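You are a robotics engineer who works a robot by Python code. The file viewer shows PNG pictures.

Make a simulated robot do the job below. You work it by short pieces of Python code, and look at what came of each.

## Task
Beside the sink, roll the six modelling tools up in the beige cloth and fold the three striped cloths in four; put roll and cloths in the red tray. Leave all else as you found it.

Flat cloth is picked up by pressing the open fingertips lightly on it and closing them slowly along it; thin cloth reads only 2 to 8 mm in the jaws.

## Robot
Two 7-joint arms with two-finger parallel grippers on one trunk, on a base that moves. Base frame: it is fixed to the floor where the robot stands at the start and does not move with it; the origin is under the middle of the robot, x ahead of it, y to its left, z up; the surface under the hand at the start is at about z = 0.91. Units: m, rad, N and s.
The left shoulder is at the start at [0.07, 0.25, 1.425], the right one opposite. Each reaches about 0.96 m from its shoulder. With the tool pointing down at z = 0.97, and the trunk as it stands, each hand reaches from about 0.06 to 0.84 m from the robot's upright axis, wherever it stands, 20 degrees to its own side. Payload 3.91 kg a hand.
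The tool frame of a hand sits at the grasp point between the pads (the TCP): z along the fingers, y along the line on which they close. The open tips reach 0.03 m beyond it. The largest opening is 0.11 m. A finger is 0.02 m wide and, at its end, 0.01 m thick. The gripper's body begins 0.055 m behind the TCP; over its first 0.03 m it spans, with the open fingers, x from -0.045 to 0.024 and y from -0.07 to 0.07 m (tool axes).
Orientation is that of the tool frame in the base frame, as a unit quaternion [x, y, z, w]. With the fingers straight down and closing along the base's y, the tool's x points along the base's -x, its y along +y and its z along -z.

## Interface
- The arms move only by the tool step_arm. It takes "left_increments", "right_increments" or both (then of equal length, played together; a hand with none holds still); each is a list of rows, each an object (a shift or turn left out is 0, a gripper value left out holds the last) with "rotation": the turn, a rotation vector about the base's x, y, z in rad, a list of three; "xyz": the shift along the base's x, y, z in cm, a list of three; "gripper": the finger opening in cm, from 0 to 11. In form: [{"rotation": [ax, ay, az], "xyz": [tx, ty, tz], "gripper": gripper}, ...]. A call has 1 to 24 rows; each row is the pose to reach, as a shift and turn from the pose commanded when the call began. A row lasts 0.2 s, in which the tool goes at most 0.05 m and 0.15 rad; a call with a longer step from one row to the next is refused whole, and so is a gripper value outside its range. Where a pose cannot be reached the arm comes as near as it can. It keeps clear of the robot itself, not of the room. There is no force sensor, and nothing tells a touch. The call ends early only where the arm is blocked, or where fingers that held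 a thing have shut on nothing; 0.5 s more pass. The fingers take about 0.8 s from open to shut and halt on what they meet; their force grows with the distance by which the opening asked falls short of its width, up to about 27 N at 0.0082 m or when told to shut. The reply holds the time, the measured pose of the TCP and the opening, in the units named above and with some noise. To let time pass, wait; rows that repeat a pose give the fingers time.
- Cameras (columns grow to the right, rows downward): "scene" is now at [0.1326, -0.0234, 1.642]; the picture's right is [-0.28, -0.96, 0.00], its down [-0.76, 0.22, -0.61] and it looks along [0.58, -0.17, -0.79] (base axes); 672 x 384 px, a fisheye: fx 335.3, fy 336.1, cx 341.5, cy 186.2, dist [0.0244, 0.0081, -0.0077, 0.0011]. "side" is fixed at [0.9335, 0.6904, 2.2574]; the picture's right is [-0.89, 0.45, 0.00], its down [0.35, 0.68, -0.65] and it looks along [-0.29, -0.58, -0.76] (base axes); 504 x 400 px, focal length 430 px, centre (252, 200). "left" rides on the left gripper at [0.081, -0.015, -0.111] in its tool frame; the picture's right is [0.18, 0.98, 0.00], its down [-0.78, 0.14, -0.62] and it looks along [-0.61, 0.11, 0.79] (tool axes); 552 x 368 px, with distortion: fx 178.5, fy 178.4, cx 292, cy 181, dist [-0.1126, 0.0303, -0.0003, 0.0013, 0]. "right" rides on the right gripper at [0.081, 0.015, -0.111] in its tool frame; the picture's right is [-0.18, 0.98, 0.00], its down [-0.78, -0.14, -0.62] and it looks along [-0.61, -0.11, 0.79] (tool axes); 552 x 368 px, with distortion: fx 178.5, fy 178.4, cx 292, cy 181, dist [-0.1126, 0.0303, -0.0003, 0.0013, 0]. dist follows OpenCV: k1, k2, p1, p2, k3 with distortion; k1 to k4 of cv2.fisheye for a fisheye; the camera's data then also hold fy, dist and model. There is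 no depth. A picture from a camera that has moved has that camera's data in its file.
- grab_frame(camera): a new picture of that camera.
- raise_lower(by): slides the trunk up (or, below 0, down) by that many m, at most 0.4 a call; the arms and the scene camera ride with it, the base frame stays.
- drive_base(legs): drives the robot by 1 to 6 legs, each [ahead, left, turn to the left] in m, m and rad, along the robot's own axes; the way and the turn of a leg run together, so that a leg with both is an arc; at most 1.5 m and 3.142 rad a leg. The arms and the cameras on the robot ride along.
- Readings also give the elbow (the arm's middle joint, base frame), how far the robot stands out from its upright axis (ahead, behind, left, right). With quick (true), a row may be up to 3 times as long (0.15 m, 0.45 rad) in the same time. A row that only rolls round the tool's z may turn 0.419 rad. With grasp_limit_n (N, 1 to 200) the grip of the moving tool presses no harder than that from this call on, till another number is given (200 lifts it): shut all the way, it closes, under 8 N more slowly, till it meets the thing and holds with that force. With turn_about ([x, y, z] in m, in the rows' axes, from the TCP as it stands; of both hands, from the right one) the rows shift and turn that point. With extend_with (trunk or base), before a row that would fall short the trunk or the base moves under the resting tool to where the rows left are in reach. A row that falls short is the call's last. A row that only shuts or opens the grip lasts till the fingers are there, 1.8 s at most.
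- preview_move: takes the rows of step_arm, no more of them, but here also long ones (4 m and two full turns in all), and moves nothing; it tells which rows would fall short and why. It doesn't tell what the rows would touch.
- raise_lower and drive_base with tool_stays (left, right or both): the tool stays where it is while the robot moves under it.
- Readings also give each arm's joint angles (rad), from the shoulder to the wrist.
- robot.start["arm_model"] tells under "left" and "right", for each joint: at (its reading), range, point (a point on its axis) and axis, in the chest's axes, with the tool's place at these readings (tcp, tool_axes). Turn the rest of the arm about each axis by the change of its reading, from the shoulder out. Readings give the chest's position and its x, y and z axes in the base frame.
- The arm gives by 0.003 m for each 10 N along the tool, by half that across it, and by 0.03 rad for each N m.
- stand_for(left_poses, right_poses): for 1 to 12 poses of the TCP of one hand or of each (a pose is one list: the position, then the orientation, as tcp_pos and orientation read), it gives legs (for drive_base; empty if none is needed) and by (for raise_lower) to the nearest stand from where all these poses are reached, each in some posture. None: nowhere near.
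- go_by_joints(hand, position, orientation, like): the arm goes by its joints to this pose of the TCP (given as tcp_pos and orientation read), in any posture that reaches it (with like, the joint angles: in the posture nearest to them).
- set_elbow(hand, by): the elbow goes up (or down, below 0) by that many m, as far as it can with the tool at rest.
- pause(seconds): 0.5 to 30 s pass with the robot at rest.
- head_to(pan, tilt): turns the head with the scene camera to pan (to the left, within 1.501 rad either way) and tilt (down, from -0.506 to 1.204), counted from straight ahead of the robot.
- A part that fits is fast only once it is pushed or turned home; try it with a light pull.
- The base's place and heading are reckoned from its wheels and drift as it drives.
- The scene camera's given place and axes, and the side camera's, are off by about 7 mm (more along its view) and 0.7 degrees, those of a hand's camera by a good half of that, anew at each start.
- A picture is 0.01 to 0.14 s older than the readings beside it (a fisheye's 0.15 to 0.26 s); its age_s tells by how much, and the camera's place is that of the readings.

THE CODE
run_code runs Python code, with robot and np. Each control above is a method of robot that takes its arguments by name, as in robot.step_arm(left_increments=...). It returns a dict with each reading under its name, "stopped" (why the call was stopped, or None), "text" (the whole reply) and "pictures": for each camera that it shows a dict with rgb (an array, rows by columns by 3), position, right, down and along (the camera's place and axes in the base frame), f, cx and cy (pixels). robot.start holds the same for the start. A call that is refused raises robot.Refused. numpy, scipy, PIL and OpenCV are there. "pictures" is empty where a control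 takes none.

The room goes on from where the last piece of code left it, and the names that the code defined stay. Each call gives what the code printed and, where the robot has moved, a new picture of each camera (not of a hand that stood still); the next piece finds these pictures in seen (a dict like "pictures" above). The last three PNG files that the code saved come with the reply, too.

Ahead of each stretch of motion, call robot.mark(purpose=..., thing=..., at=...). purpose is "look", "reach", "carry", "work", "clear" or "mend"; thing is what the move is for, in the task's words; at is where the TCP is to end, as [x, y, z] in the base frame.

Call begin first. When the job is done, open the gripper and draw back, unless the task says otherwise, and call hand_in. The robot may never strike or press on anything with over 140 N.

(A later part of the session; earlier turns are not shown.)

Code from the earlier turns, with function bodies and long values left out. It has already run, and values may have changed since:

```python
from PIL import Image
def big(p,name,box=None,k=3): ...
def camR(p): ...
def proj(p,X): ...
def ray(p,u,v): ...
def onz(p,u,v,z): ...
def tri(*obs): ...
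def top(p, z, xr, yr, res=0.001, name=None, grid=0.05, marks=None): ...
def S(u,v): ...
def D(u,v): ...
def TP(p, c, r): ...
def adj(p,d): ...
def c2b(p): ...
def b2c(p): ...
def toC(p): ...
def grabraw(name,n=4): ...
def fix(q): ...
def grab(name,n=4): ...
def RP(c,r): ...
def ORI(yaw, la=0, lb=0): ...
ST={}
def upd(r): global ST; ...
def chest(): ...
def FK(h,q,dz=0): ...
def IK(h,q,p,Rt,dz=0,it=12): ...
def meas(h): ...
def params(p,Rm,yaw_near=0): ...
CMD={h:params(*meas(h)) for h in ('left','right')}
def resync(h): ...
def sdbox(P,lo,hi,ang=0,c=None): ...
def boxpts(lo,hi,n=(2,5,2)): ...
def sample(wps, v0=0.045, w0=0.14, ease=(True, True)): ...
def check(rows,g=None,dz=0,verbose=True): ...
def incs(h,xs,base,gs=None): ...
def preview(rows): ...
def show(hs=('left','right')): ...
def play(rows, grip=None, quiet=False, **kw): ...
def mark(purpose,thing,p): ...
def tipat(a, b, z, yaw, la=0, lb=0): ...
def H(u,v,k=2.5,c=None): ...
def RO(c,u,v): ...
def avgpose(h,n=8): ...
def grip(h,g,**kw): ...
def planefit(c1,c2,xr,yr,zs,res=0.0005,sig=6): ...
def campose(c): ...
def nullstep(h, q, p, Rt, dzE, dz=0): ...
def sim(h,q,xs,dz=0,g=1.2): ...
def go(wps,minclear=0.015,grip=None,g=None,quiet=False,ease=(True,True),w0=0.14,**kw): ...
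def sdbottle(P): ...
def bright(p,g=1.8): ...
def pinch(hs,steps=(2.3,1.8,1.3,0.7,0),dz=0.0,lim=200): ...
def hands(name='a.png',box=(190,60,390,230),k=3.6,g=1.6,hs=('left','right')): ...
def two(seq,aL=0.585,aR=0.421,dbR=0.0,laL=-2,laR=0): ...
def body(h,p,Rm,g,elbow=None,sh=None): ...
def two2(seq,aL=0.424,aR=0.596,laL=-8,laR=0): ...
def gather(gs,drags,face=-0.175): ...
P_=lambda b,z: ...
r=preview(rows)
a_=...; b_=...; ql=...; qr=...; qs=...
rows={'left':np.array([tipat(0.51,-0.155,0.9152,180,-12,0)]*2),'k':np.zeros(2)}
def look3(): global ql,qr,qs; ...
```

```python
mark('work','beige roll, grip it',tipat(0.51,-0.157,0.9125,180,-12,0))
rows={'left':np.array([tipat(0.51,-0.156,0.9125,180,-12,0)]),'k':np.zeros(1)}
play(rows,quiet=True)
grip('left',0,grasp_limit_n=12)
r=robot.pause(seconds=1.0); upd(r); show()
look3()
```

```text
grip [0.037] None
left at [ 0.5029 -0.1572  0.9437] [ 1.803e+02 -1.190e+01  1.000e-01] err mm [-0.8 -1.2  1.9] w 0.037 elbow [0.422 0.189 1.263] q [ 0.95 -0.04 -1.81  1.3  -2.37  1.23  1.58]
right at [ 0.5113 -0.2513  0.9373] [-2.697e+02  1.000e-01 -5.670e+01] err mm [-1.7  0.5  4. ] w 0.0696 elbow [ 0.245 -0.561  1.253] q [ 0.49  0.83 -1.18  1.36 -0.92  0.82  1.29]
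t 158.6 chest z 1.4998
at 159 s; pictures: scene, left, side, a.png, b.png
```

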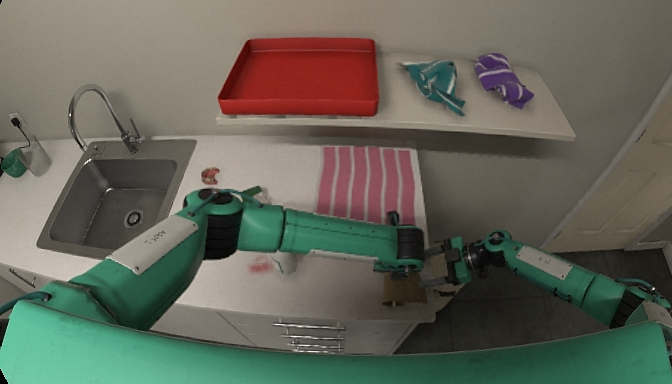

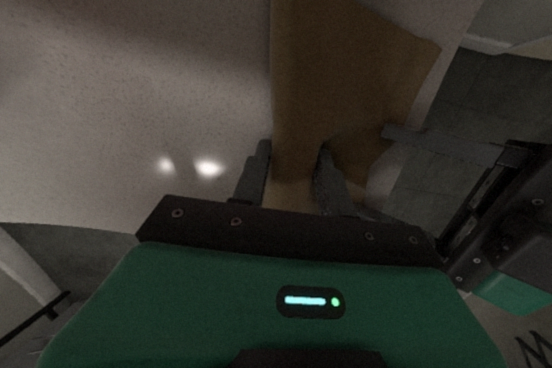

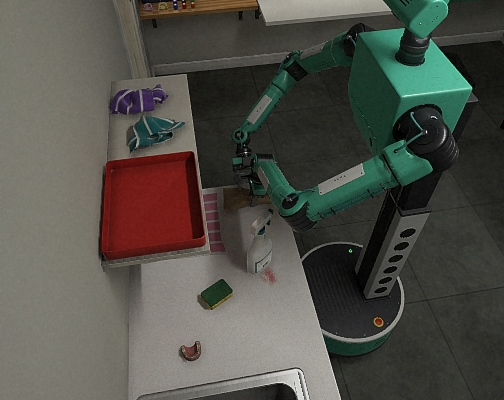

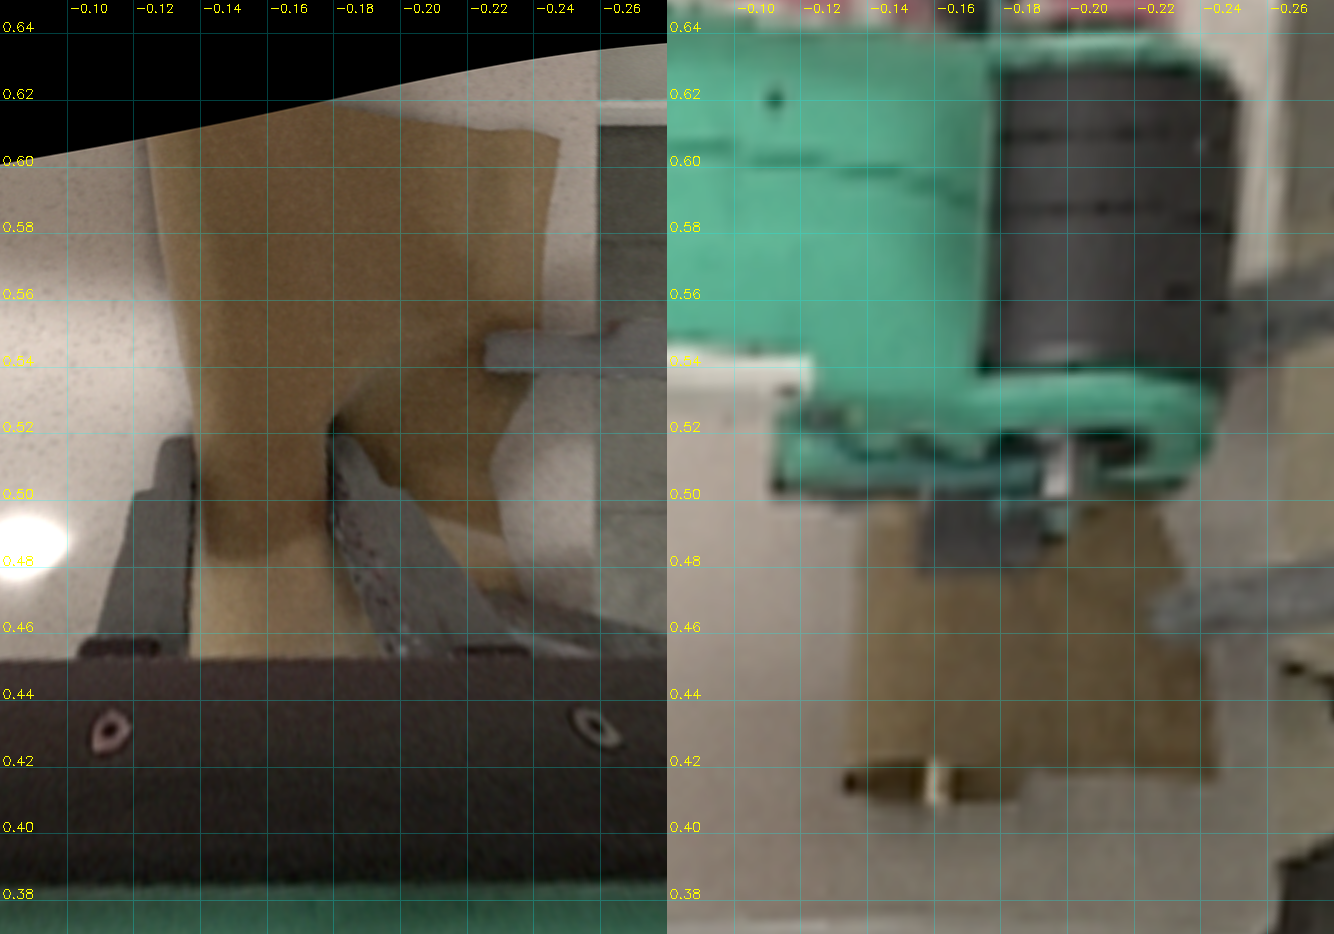

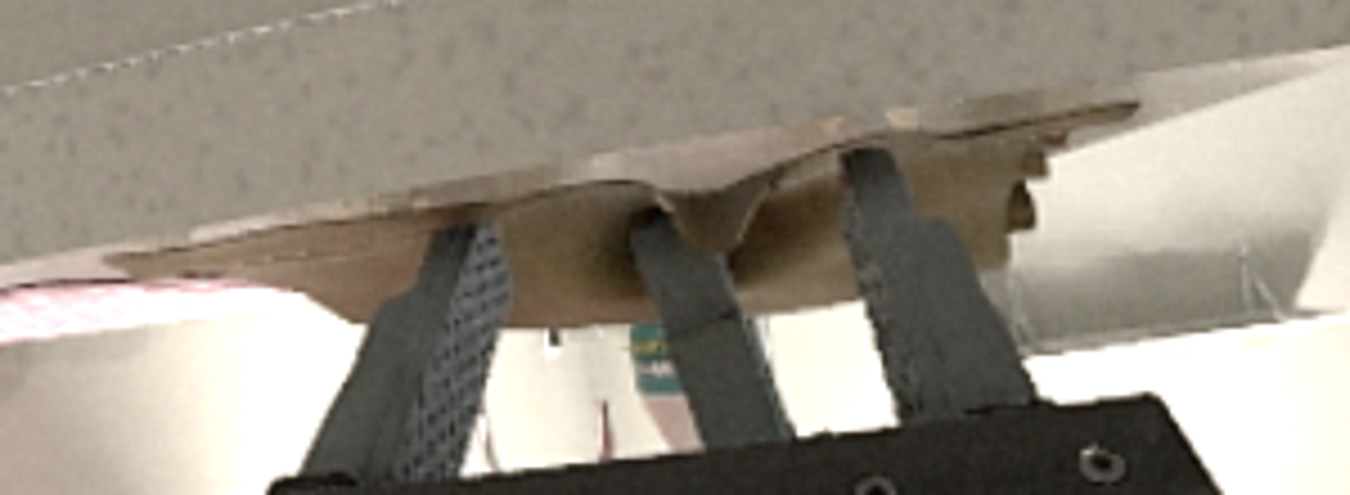

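```python
mark('carry','beige roll',tipat(0.51,-0.156,0.93,180,-12,0))
w={'left':[tipat(0.51,-0.156,0.9125,180,-12,0),tipat(0.51,-0.156,0.92,180,-12,0),tipat(0.51,-0.156,0.928,180,-12,0)],
   'right':[tipat(0.513,-0.232,0.932,-270,0,-56),tipat(0.513,-0.27,0.955,-270,0,-52),tipat(0.52,-0.31,0.975,-270,0,-45)],'v':[.012,.02,.02]}
go(w,g=5,minclear=0.01)
r=robot.pause(seconds=0.7); upd(r); show()
ql=grab('left',6);qr=grab('right',6);qs=grab('scene',6)
big(bright(qr,1.8),'a.png',box=(140,80,440,220),k=4.5)
big(bright(qs,1.6),'b.png',box=(350,215,450,320),k=9)
```

```text
left rows 7 ik err 0.0001 lim 0.36 q [ 0.96 -0.03 -1.8   1.32 -2.35  1.25  1.58] elbow [0.425 0.19  1.269]
right rows 7 ik err 0.0002 lim 1.00 q [ 0.63  1.03 -1.26  1.51 -1.08  0.84  1.52] elbow [ 0.24  -0.613  1.323]
{('left', 'bottle'): (0.024, 'fore', 1), 'arms': (0.023, 'finger', 'tip', 0)}
left at [ 0.5033 -0.1562  0.9583] [180.3 -11.7  -0. ] err mm [-0.5 -0.2  1. ] w 0.0367 elbow [0.425 0.194 1.268] q [ 0.96 -0.02 -1.8   1.34 -2.36  1.26  1.59]
right at [ 0.5176 -0.3331  0.9976] [-2.701e+02  1.000e-01 -4.510e+01] err mm [-2.4 -1.9  1.4] w 0.0696 elbow [ 0.236 -0.615  1.327] q [ 0.62  1.04 -1.25  1.54 -1.09  0.83  1.53]
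t 160.5 chest z 1.4998
left at [ 0.5034 -0.1562  0.958 ] [180.3 -11.7  -0. ] err mm [-0.4 -0.2  0.7] w 0.0367 elbow [0.425 0.194 1.268] q [ 0.96 -0.02 -1.8   1.34 -2.36  1.26  1.59]
right at [ 0.5179 -0.3333  0.9979] [-2.701e+02  1.000e-01 -4.510e+01] err mm [-2.1 -2.1  1.7] w 0.0696 elbow [ 0.236 -0.615  1.327] q [ 0.62  1.04 -1.25  1.54 -1.09  0.83  1.53]
t 161.3 chest z 1.4998
at 161 s; pictures: scene, right, left, side, a.png, b.png
```

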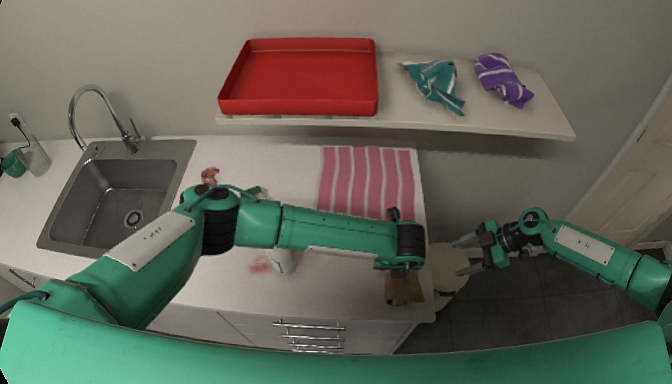

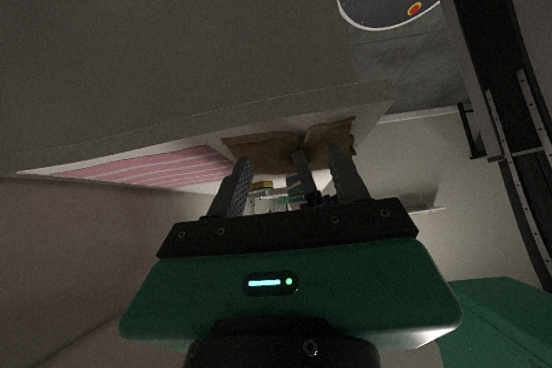

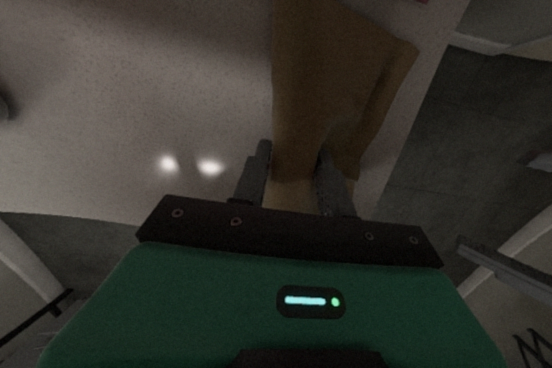

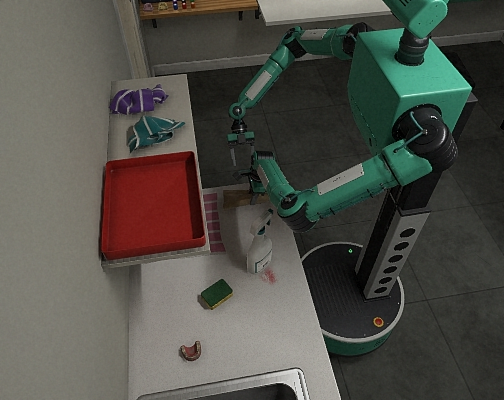

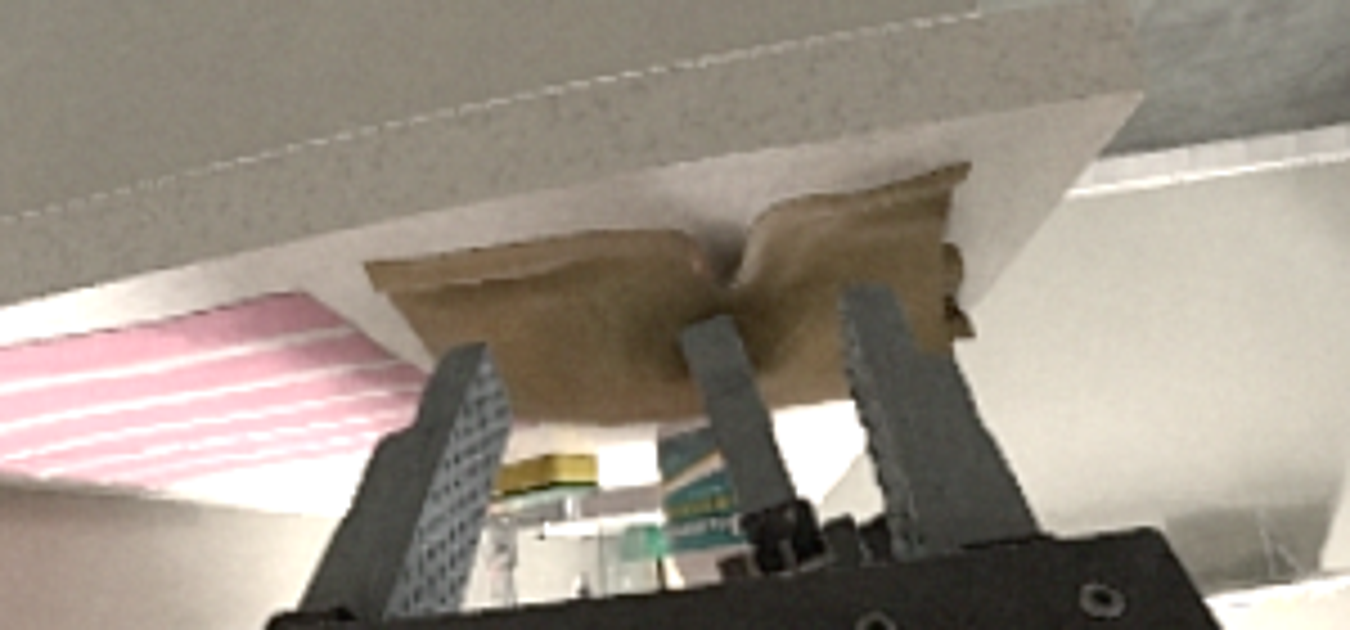

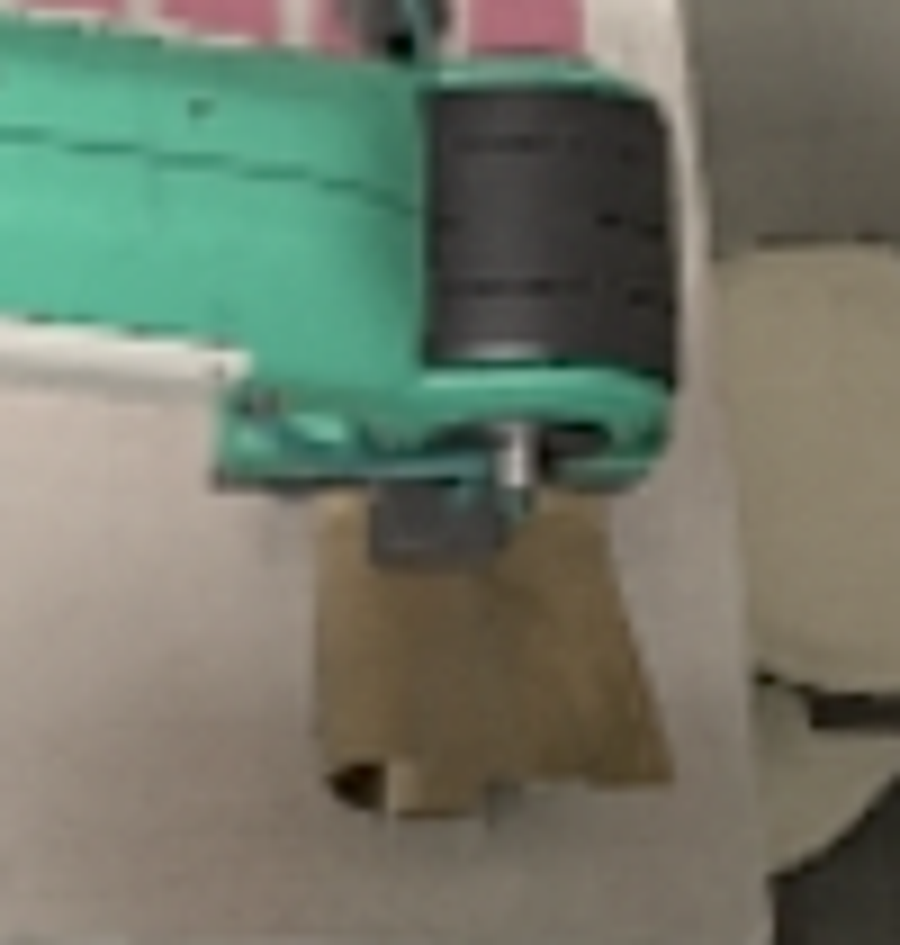

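```python
mark('carry','beige roll',tipat(0.837,0.17,1.255,180,-12,0))
w={'left':[tipat(0.505,-0.156,1.0,180,-12,0),tipat(0.50,-0.13,1.22,180,-12,0),tipat(0.55,-0.04,1.375,180,-12,0),tipat(0.72,0.10,1.395,180,-12,-5),tipat(0.835,0.19,1.365,180,-12,-15)],'v':[.03,.04,.04,.04,.035]}
rows=sample(w); res=check(rows,g=4); r=preview(rows)
if 'every row' in r['text']:
    play(rows)
    ql=grab('left',6);qs=grab('scene',6)
    top(bright(ql,1.6),1.258,(0.68,1.0),(-0.12,0.30),res=0.0005,grid=0.02,name='a.png')
    big(bright(qs,1.3),'b.png',box=(190,0,400,140),k=6)
    big(bright(grab('side'),1.4),'c.png',box=(80,130,260,290),k=6)
```

```text
left rows 24 ik err 0.0002 lim 0.19 q [ 1.6   0.34 -1.41  0.98 -1.98  1.71  0.58] elbow [0.483 0.334 1.515]
{('left', 'bottle'): (0.029, 'fore', 0)}
every row is in reach
STOPPED time_s: 162.3
left_tcp_pos: [0.4318, -0.2939, 1.023]
left_orientation: [0.984, -0.144, 0.101, 0.013]
left_width: 0.0211
left_joint angles: [1.038, 0.009, -1.751, 1.496, -2.311, 1.382, 1.628]
left_elbow: [0.4841, 0.069, 1.2944]
right_tcp_pos: [0.3997, -0.4688, 0.9975]
right_orientation: [-0.55, 0.742, 0.231, 0.307]
right_width: 0.0696
right_joint angles: [0.62, 1.045, -1.253, 1.538, -1.086, 0.833, 1.525]
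right_elbow: [0.0484, -0.657, 1.3271]
left joints allow a turn about the tool's z of: [4.887, -1.745]
trunk travel left (down, up): [-0.935, 0.005]
robot x, y, heading: [0.0215, -0.0369, -0.289]
stands out: [0.55, 0.29, 0.31, 0.67]
chest position: [0.0254, -0.0421, 1.4997]
chest axes: [[0.9589, -0.2838, -0.0034], [0.2838, 0.9589, 0.002], [0.0027, -0.0029, 1.0]]
head pan, tilt: [0.03, 0.913]
stopped in row 3 (left hand): the held thing left the tool; the commanded pose is now the measured one
left at [ 0.4983 -0.1567  1.023 ] [180.1 -11.7  -0.2] err mm [0. 0. 0.] w 0.0211 elbow [0.444 0.206 1.294] q [ 1.04  0.01 -1.75  1.5  -2.31  1.38  1.63]
t 162.3 chest z 1.4997
Traceback (most recent call last):
  File "code65", line 6, in <module>
    play(rows)
    ~~~~^^^^^^
  File "code6", line 150, in play
    show(hs); raise RuntimeError('stopped')
              ^^^^^^^^^^^^^^^^^^^^^^^^^^^^^
RuntimeError: stopped
at 162 s; pictures: scene, left, side
```

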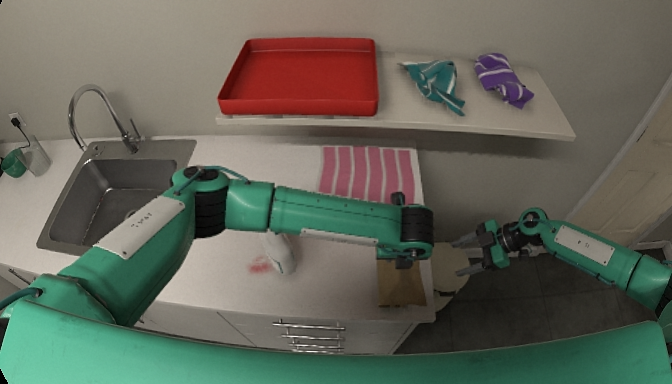

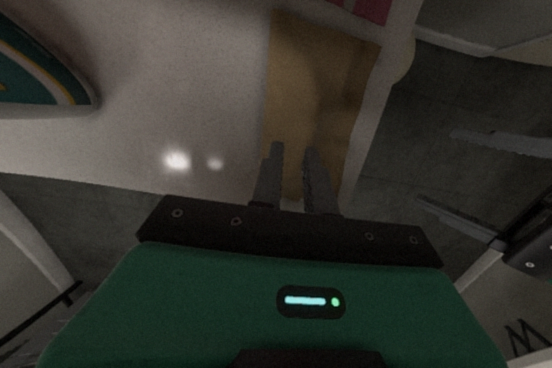

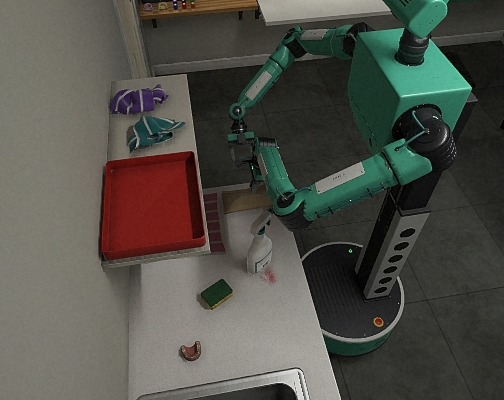

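```python
ql=grab('left',8);qr=grab('right',8);qs=grab('scene',8)
a_=top(bright(ql,2.0),0.922,(0.37,0.65),(-0.28,-0.08),res=0.0003,grid=0.02)
b_=top(bright(qs,1.6),0.922,(0.37,0.65),(-0.28,-0.08),res=0.0003,grid=0.02)
Image.fromarray(np.hstack([a_,b_])).save('a.png')
big(bright(qr,1.8),'b.png',box=(190,90,400,200),k=6.5)
big(bright(grab('side',8),1.5),'c.png',box=(210,175,290,230),k=14)
```

```text
at 163 s; pictures: a.png, b.png, c.png
```

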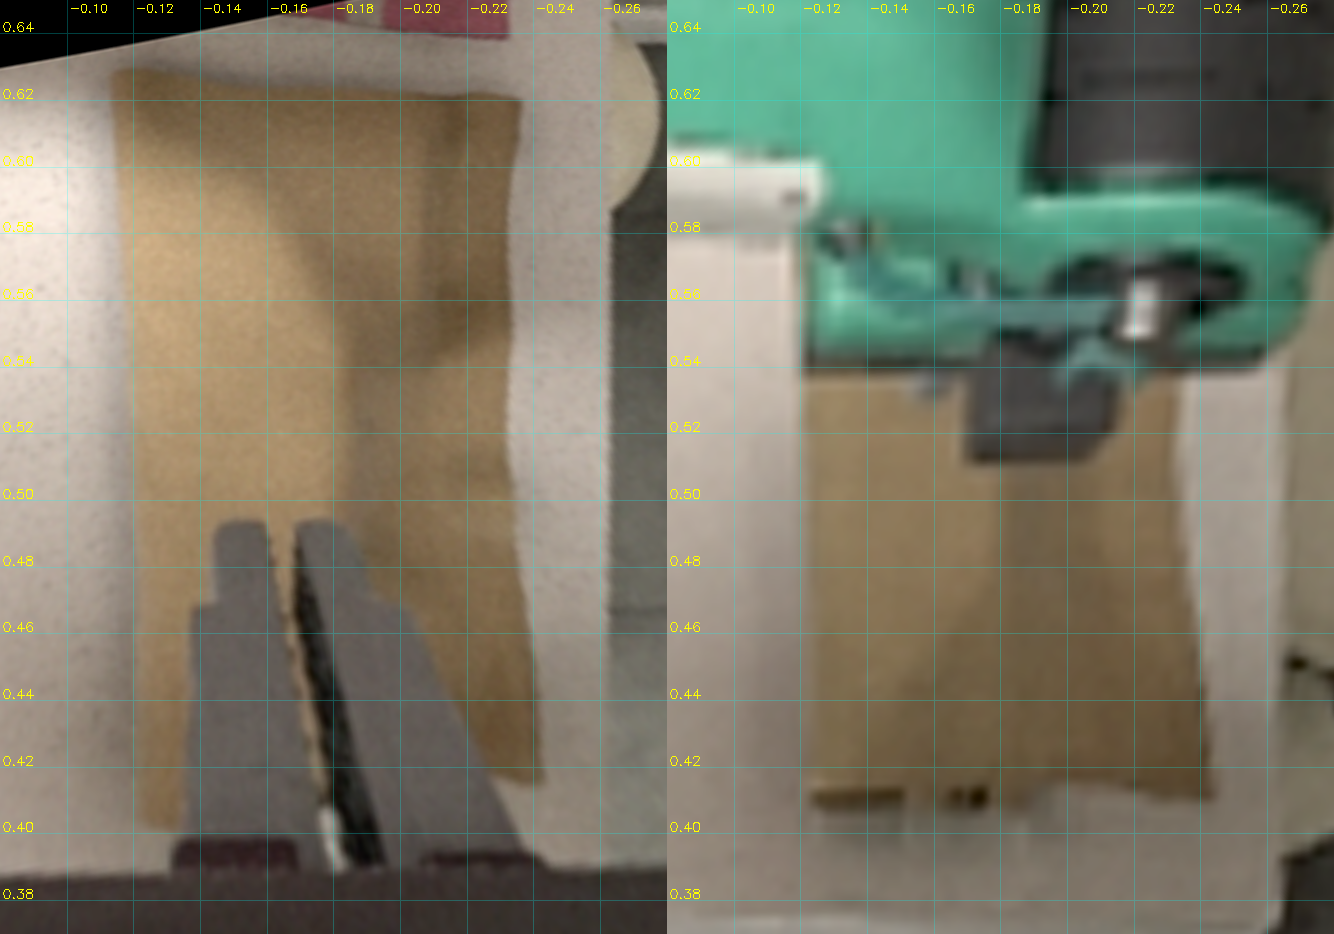

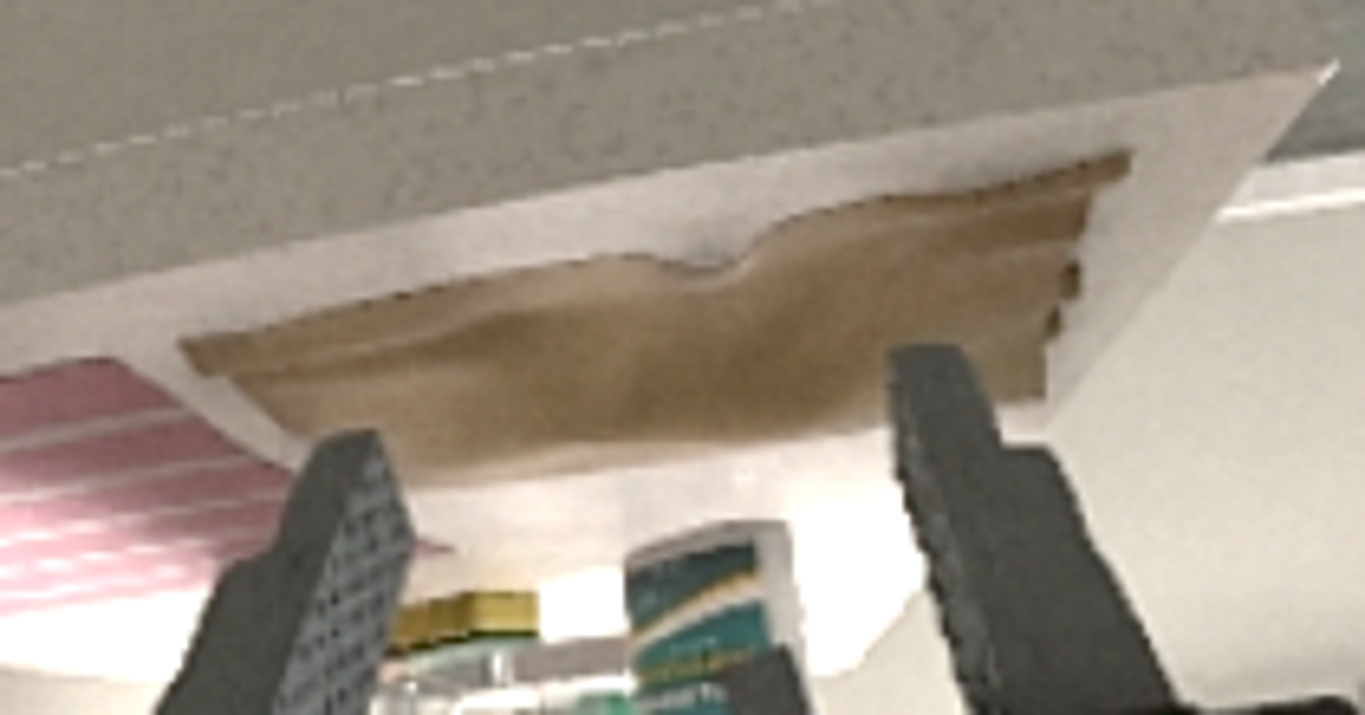

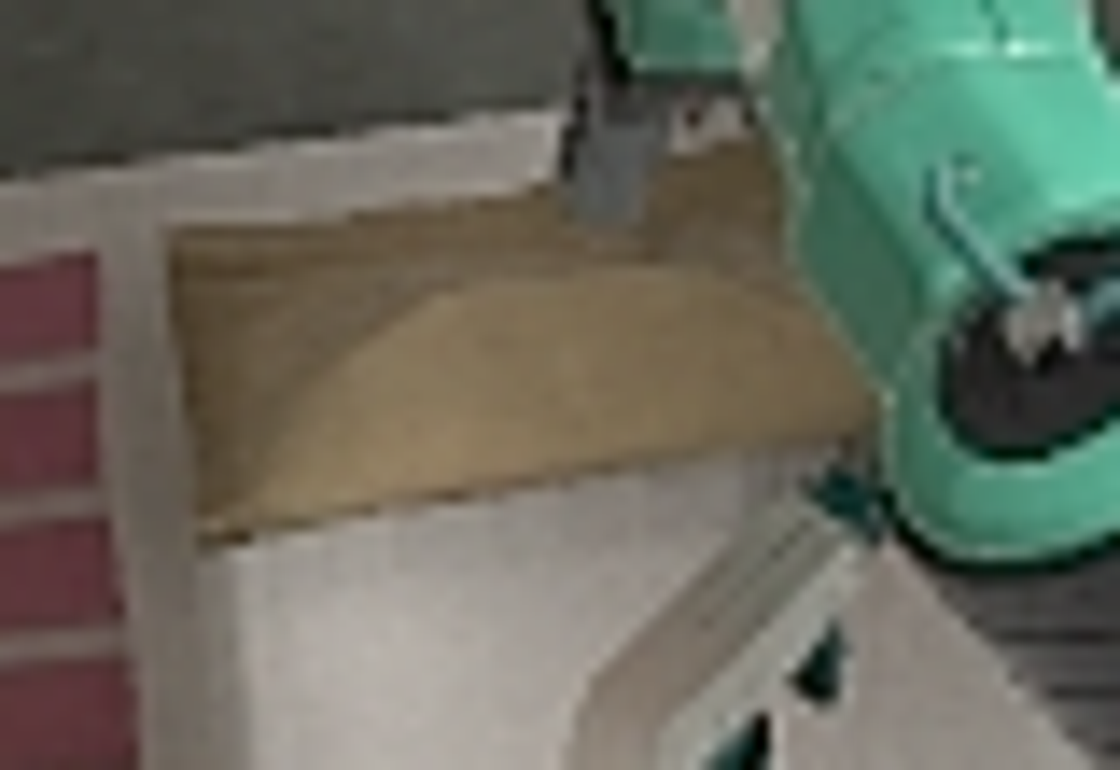

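```python
mark('mend','beige roll',tipat(0.512,-0.154,0.912,180,-10,0))
CMD['left'][2]-=0.0007
w={'left':[tipat(0.508,-0.155,0.98,180,-11,0),tipat(0.512,-0.154,0.95,180,-10,0),tipat(0.512,-0.154,0.93,180,-10,0),tipat(0.512,-0.154,0.9118,180,-10,0)],
   'right':[tipat(0.517,-0.27,0.955,-270,0,-50),tipat(0.514,-0.222,0.934,-270,0,-55),tipat(0.514,-0.216,0.916,-270,0,-56),tipat(0.514,-0.216,0.9155,-270,0,-56)],'v':[.03,.025,.012,.012]}
rows=sample(w); res=check(rows,g=8.2); r=preview(rows)
if 'every row' in r['text']:
    play(rows,grip={'left':{0:8.2}},grasp_limit_n=200)
    look3()
```

```text
left rows 8 ik err 0.0002 lim 0.37 q [ 0.94 -0.03 -1.79  1.26 -2.33  1.22  1.53] elbow [0.42  0.188 1.262]
right rows 8 ik err 0.0002 lim 1.01 q [ 0.5   0.8  -1.2   1.34 -0.95  0.81  1.31] elbow [ 0.251 -0.555  1.248]
{('left', 'bottle'): (0.021, 'fore', 7), 'arms': (0.027, 'finger', 'tip', 7)}
every row is in reach
left at [ 0.5077 -0.1532  0.9422] [ 1.803e+02 -1.000e+01  1.000e-01] err mm [0.9 0.8 0.9] w 0.0818 elbow [0.419 0.192 1.26 ] q [ 0.94 -0.03 -1.78  1.28 -2.34  1.23  1.53]
right at [ 0.5126 -0.2429  0.937 ] [-2.698e+02 -1.000e-01 -5.680e+01] err mm [-1.4 -2.   4.7] w 0.0696 elbow [ 0.247 -0.559  1.251] q [ 0.49  0.82 -1.19  1.36 -0.94  0.81  1.3 ]
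t 165.6 chest z 1.5001
at 166 s; pictures: scene, right, left, side, a.png, b.png
```

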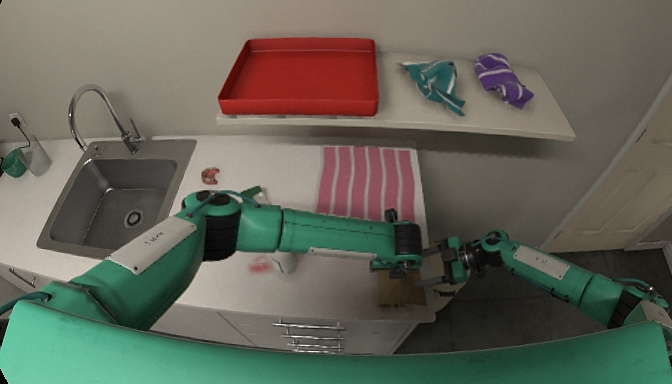

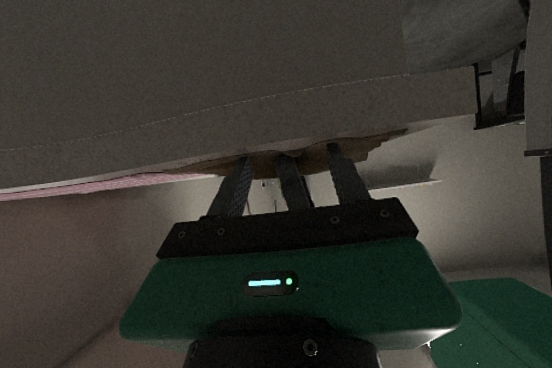

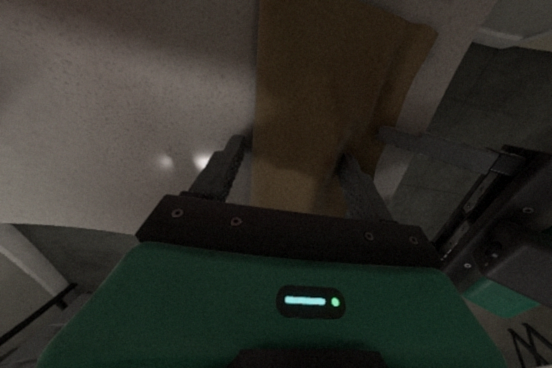

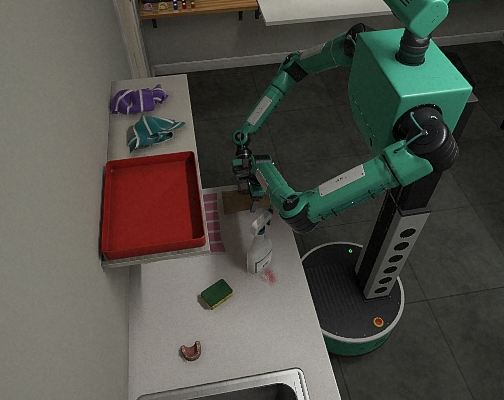

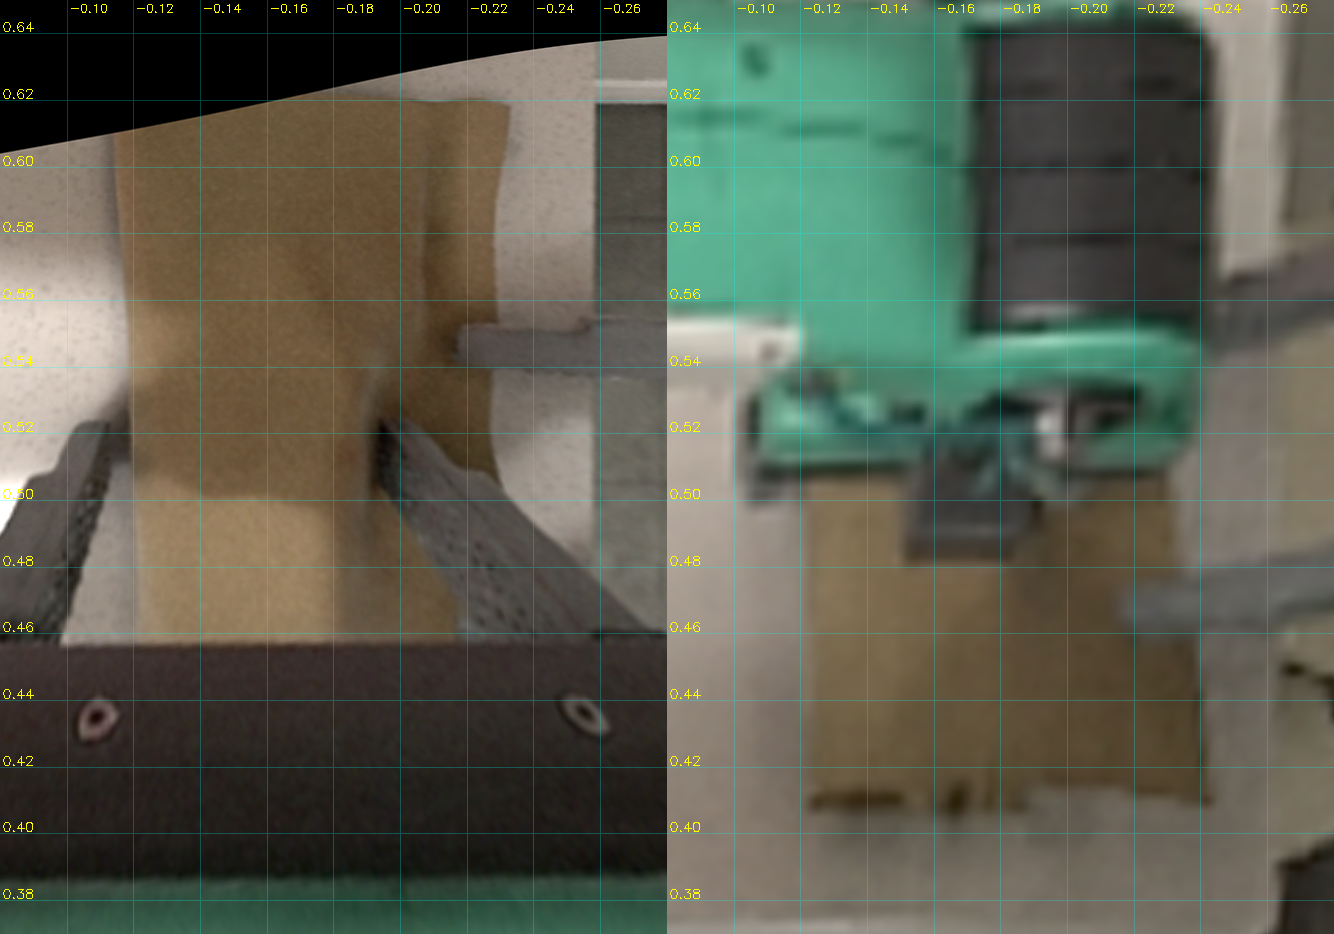

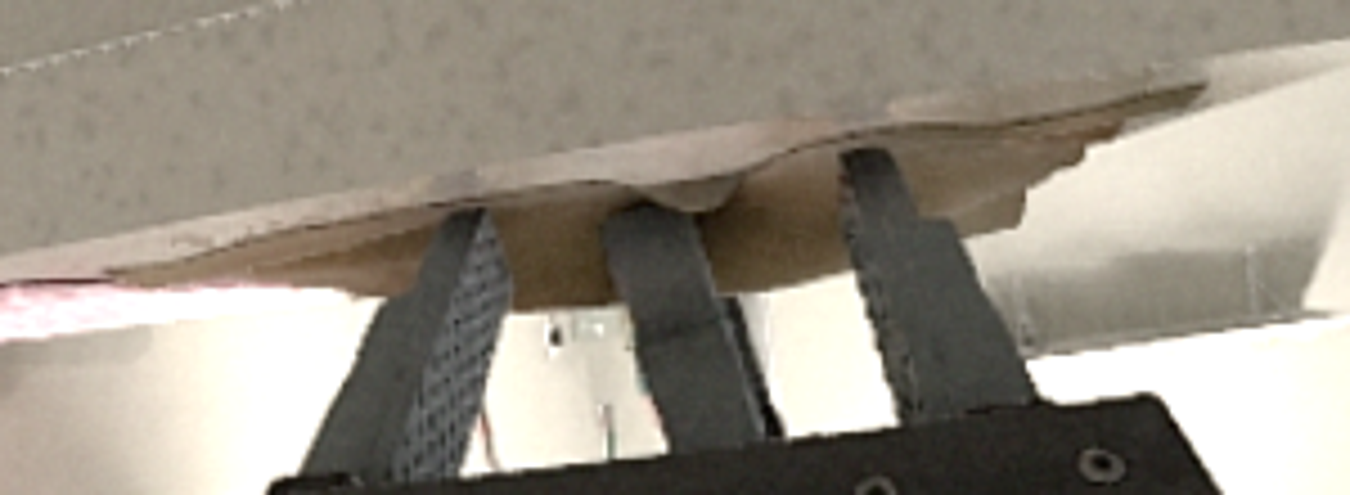

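```python
def facecenter(w):  # w in cm
    right=np.interp(w,[3.7,6.8,8.2],[-0.162,-0.187,-0.194]); return right+w/200
log=[]
for i in range(8):
    w_=ST['left_width']*100
    if w_<2.75: break
    g=6.4 if w_>7.5 else w_-0.9
    c=facecenter(w_-0.5 if w_<7.5 else 6.8)
    rows={'left':np.array([tipat(0.512,c-0.0008,0.9115,180,-10,0)]*2),'k':np.zeros(2)}
    play(rows,grip={'left':{0:g}},quiet=True)
    print(round(g,2),ST['left_width'],meas('left')[0].round(4))
    log.append(ST['left_width'])
    if len(log)>=2 and abs(log[-1]-log[-2])<0.0015: break
look3()
```

```text
6.4 0.0643 [ 0.5074 -0.1537  0.9426]
5.53 0.0542 [ 0.5073 -0.1499  0.9423]
4.52 0.0446 [ 0.5071 -0.1482  0.9424]
3.56 0.036 [ 0.5079 -0.1466  0.9425]
2.7 0.0286 [ 0.508  -0.1482  0.9435]
1.96 0.0254 [ 0.5078 -0.1518  0.9452]
at 174 s; pictures: scene, left, side, a.png, b.png
```

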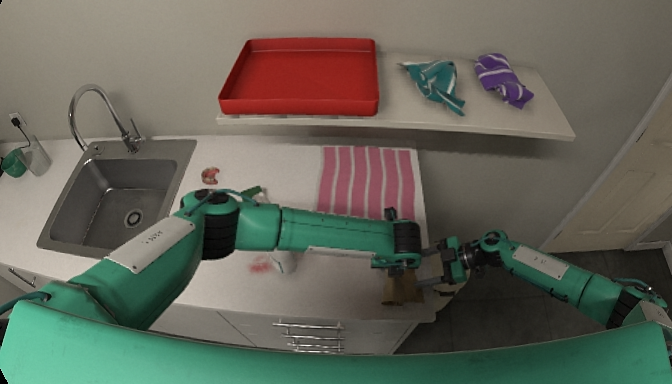

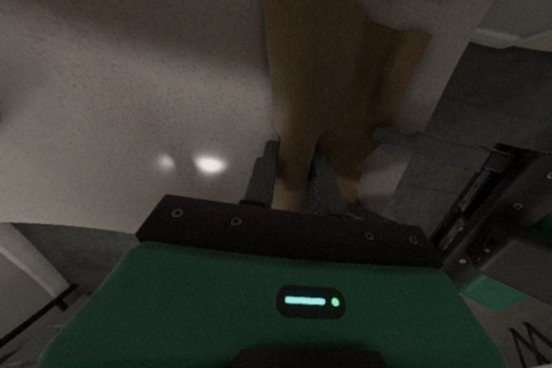

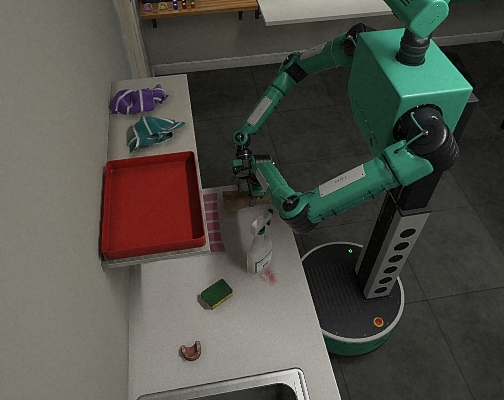

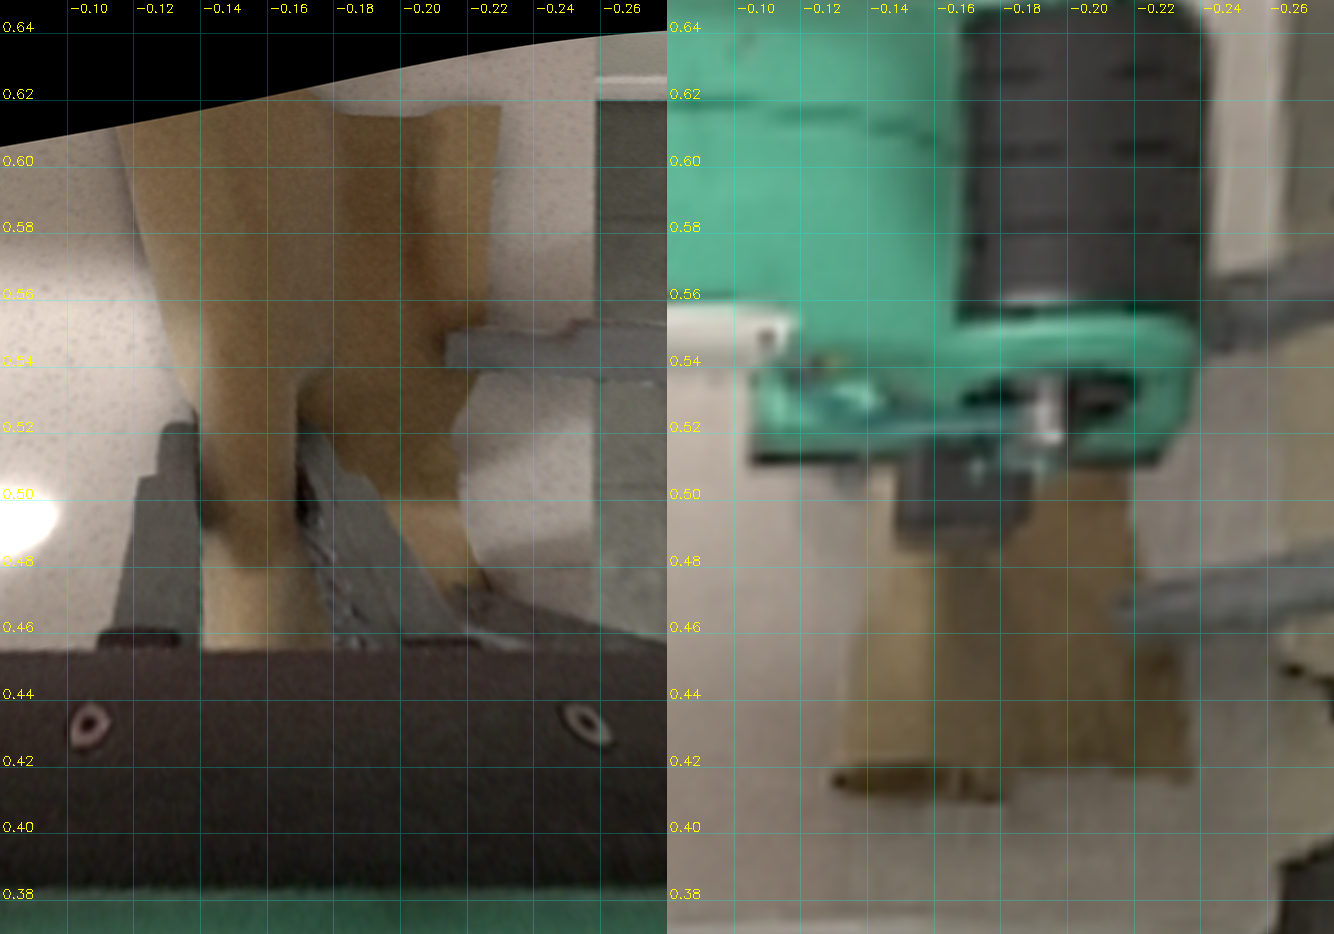

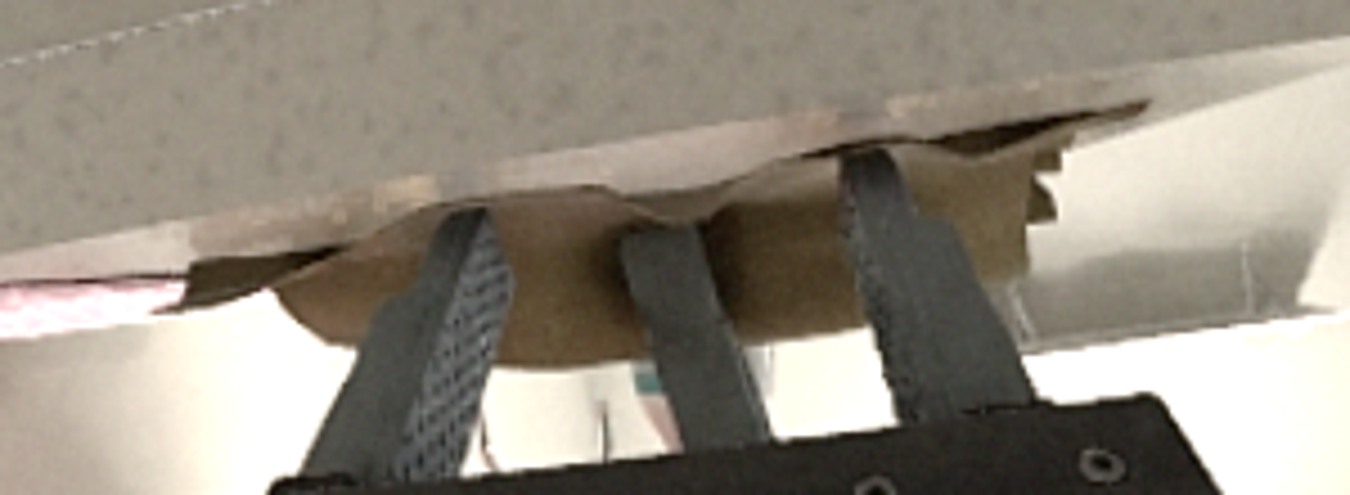

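```python
mark('carry','beige roll',tipat(0.512,-0.152,0.935,180,-10,0))
b0=tipat(0,0,0,180,-10,0); bc=CMD['left'][1]
rows={'left':np.array([tipat(0.512,bc,z,180,-10,0) for z in (0.9125,0.914,0.917,0.921,0.925,0.929,0.933)]),
      'right':np.array([tipat(0.514,b,z,-270,0,l) for b,z,l in ((-0.217,0.924,-56),(-0.222,0.934,-56),(-0.24,0.945,-55),(-0.265,0.956,-53),(-0.29,0.966,-50),(-0.305,0.972,-47),(-0.31,0.975,-45))]),'k':np.zeros(7)}
play(rows,grip={'left':{0:0}})
r=robot.pause(seconds=0.7); upd(r); show()
ql=grab('left',6);qr=grab('right',6);qs=grab('scene',6)
big(bright(qr,1.8),'a.png',box=(140,80,440,220),k=4.5)
big(bright(qs,1.6),'b.png',box=(350,215,450,320),k=9)
big(bright(grab('side',8),1.5),'c.png',box=(210,170,290,230),k=14)
```

```text
left at [ 0.5066 -0.1507  0.9633] [180.1 -10.    0. ] err mm [-0.2  0.3  0.8] w 0.0144 elbow [0.426 0.201 1.268] q [ 0.96 -0.   -1.77  1.35 -2.33  1.27  1.55]
right at [ 0.5122 -0.3324  0.9977] [-270.2    0.   -45.2] err mm [-1.8 -1.2  1.5] w 0.0696 elbow [ 0.232 -0.617  1.328] q [ 0.61  1.05 -1.25  1.56 -1.09  0.82  1.53]
t 176.6 chest z 1.4998
left at [ 0.5067 -0.1507  0.9632] [180.1 -10.    0. ] err mm [-0.1  0.3  0.7] w 0.0144 elbow [0.426 0.201 1.268] q [ 0.96 -0.   -1.77  1.35 -2.33  1.27  1.55]
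right at [ 0.5123 -0.3323  0.9978] [-270.2    0.   -45.2] err mm [-1.7 -1.1  1.6] w 0.0696 elbow [ 0.232 -0.617  1.328] q [ 0.61  1.05 -1.25  1.56 -1.09  0.82  1.53]
t 177.3 chest z 1.4998
at 177 s; pictures: scene, right, left, side, a.png, b.png, c.png
```

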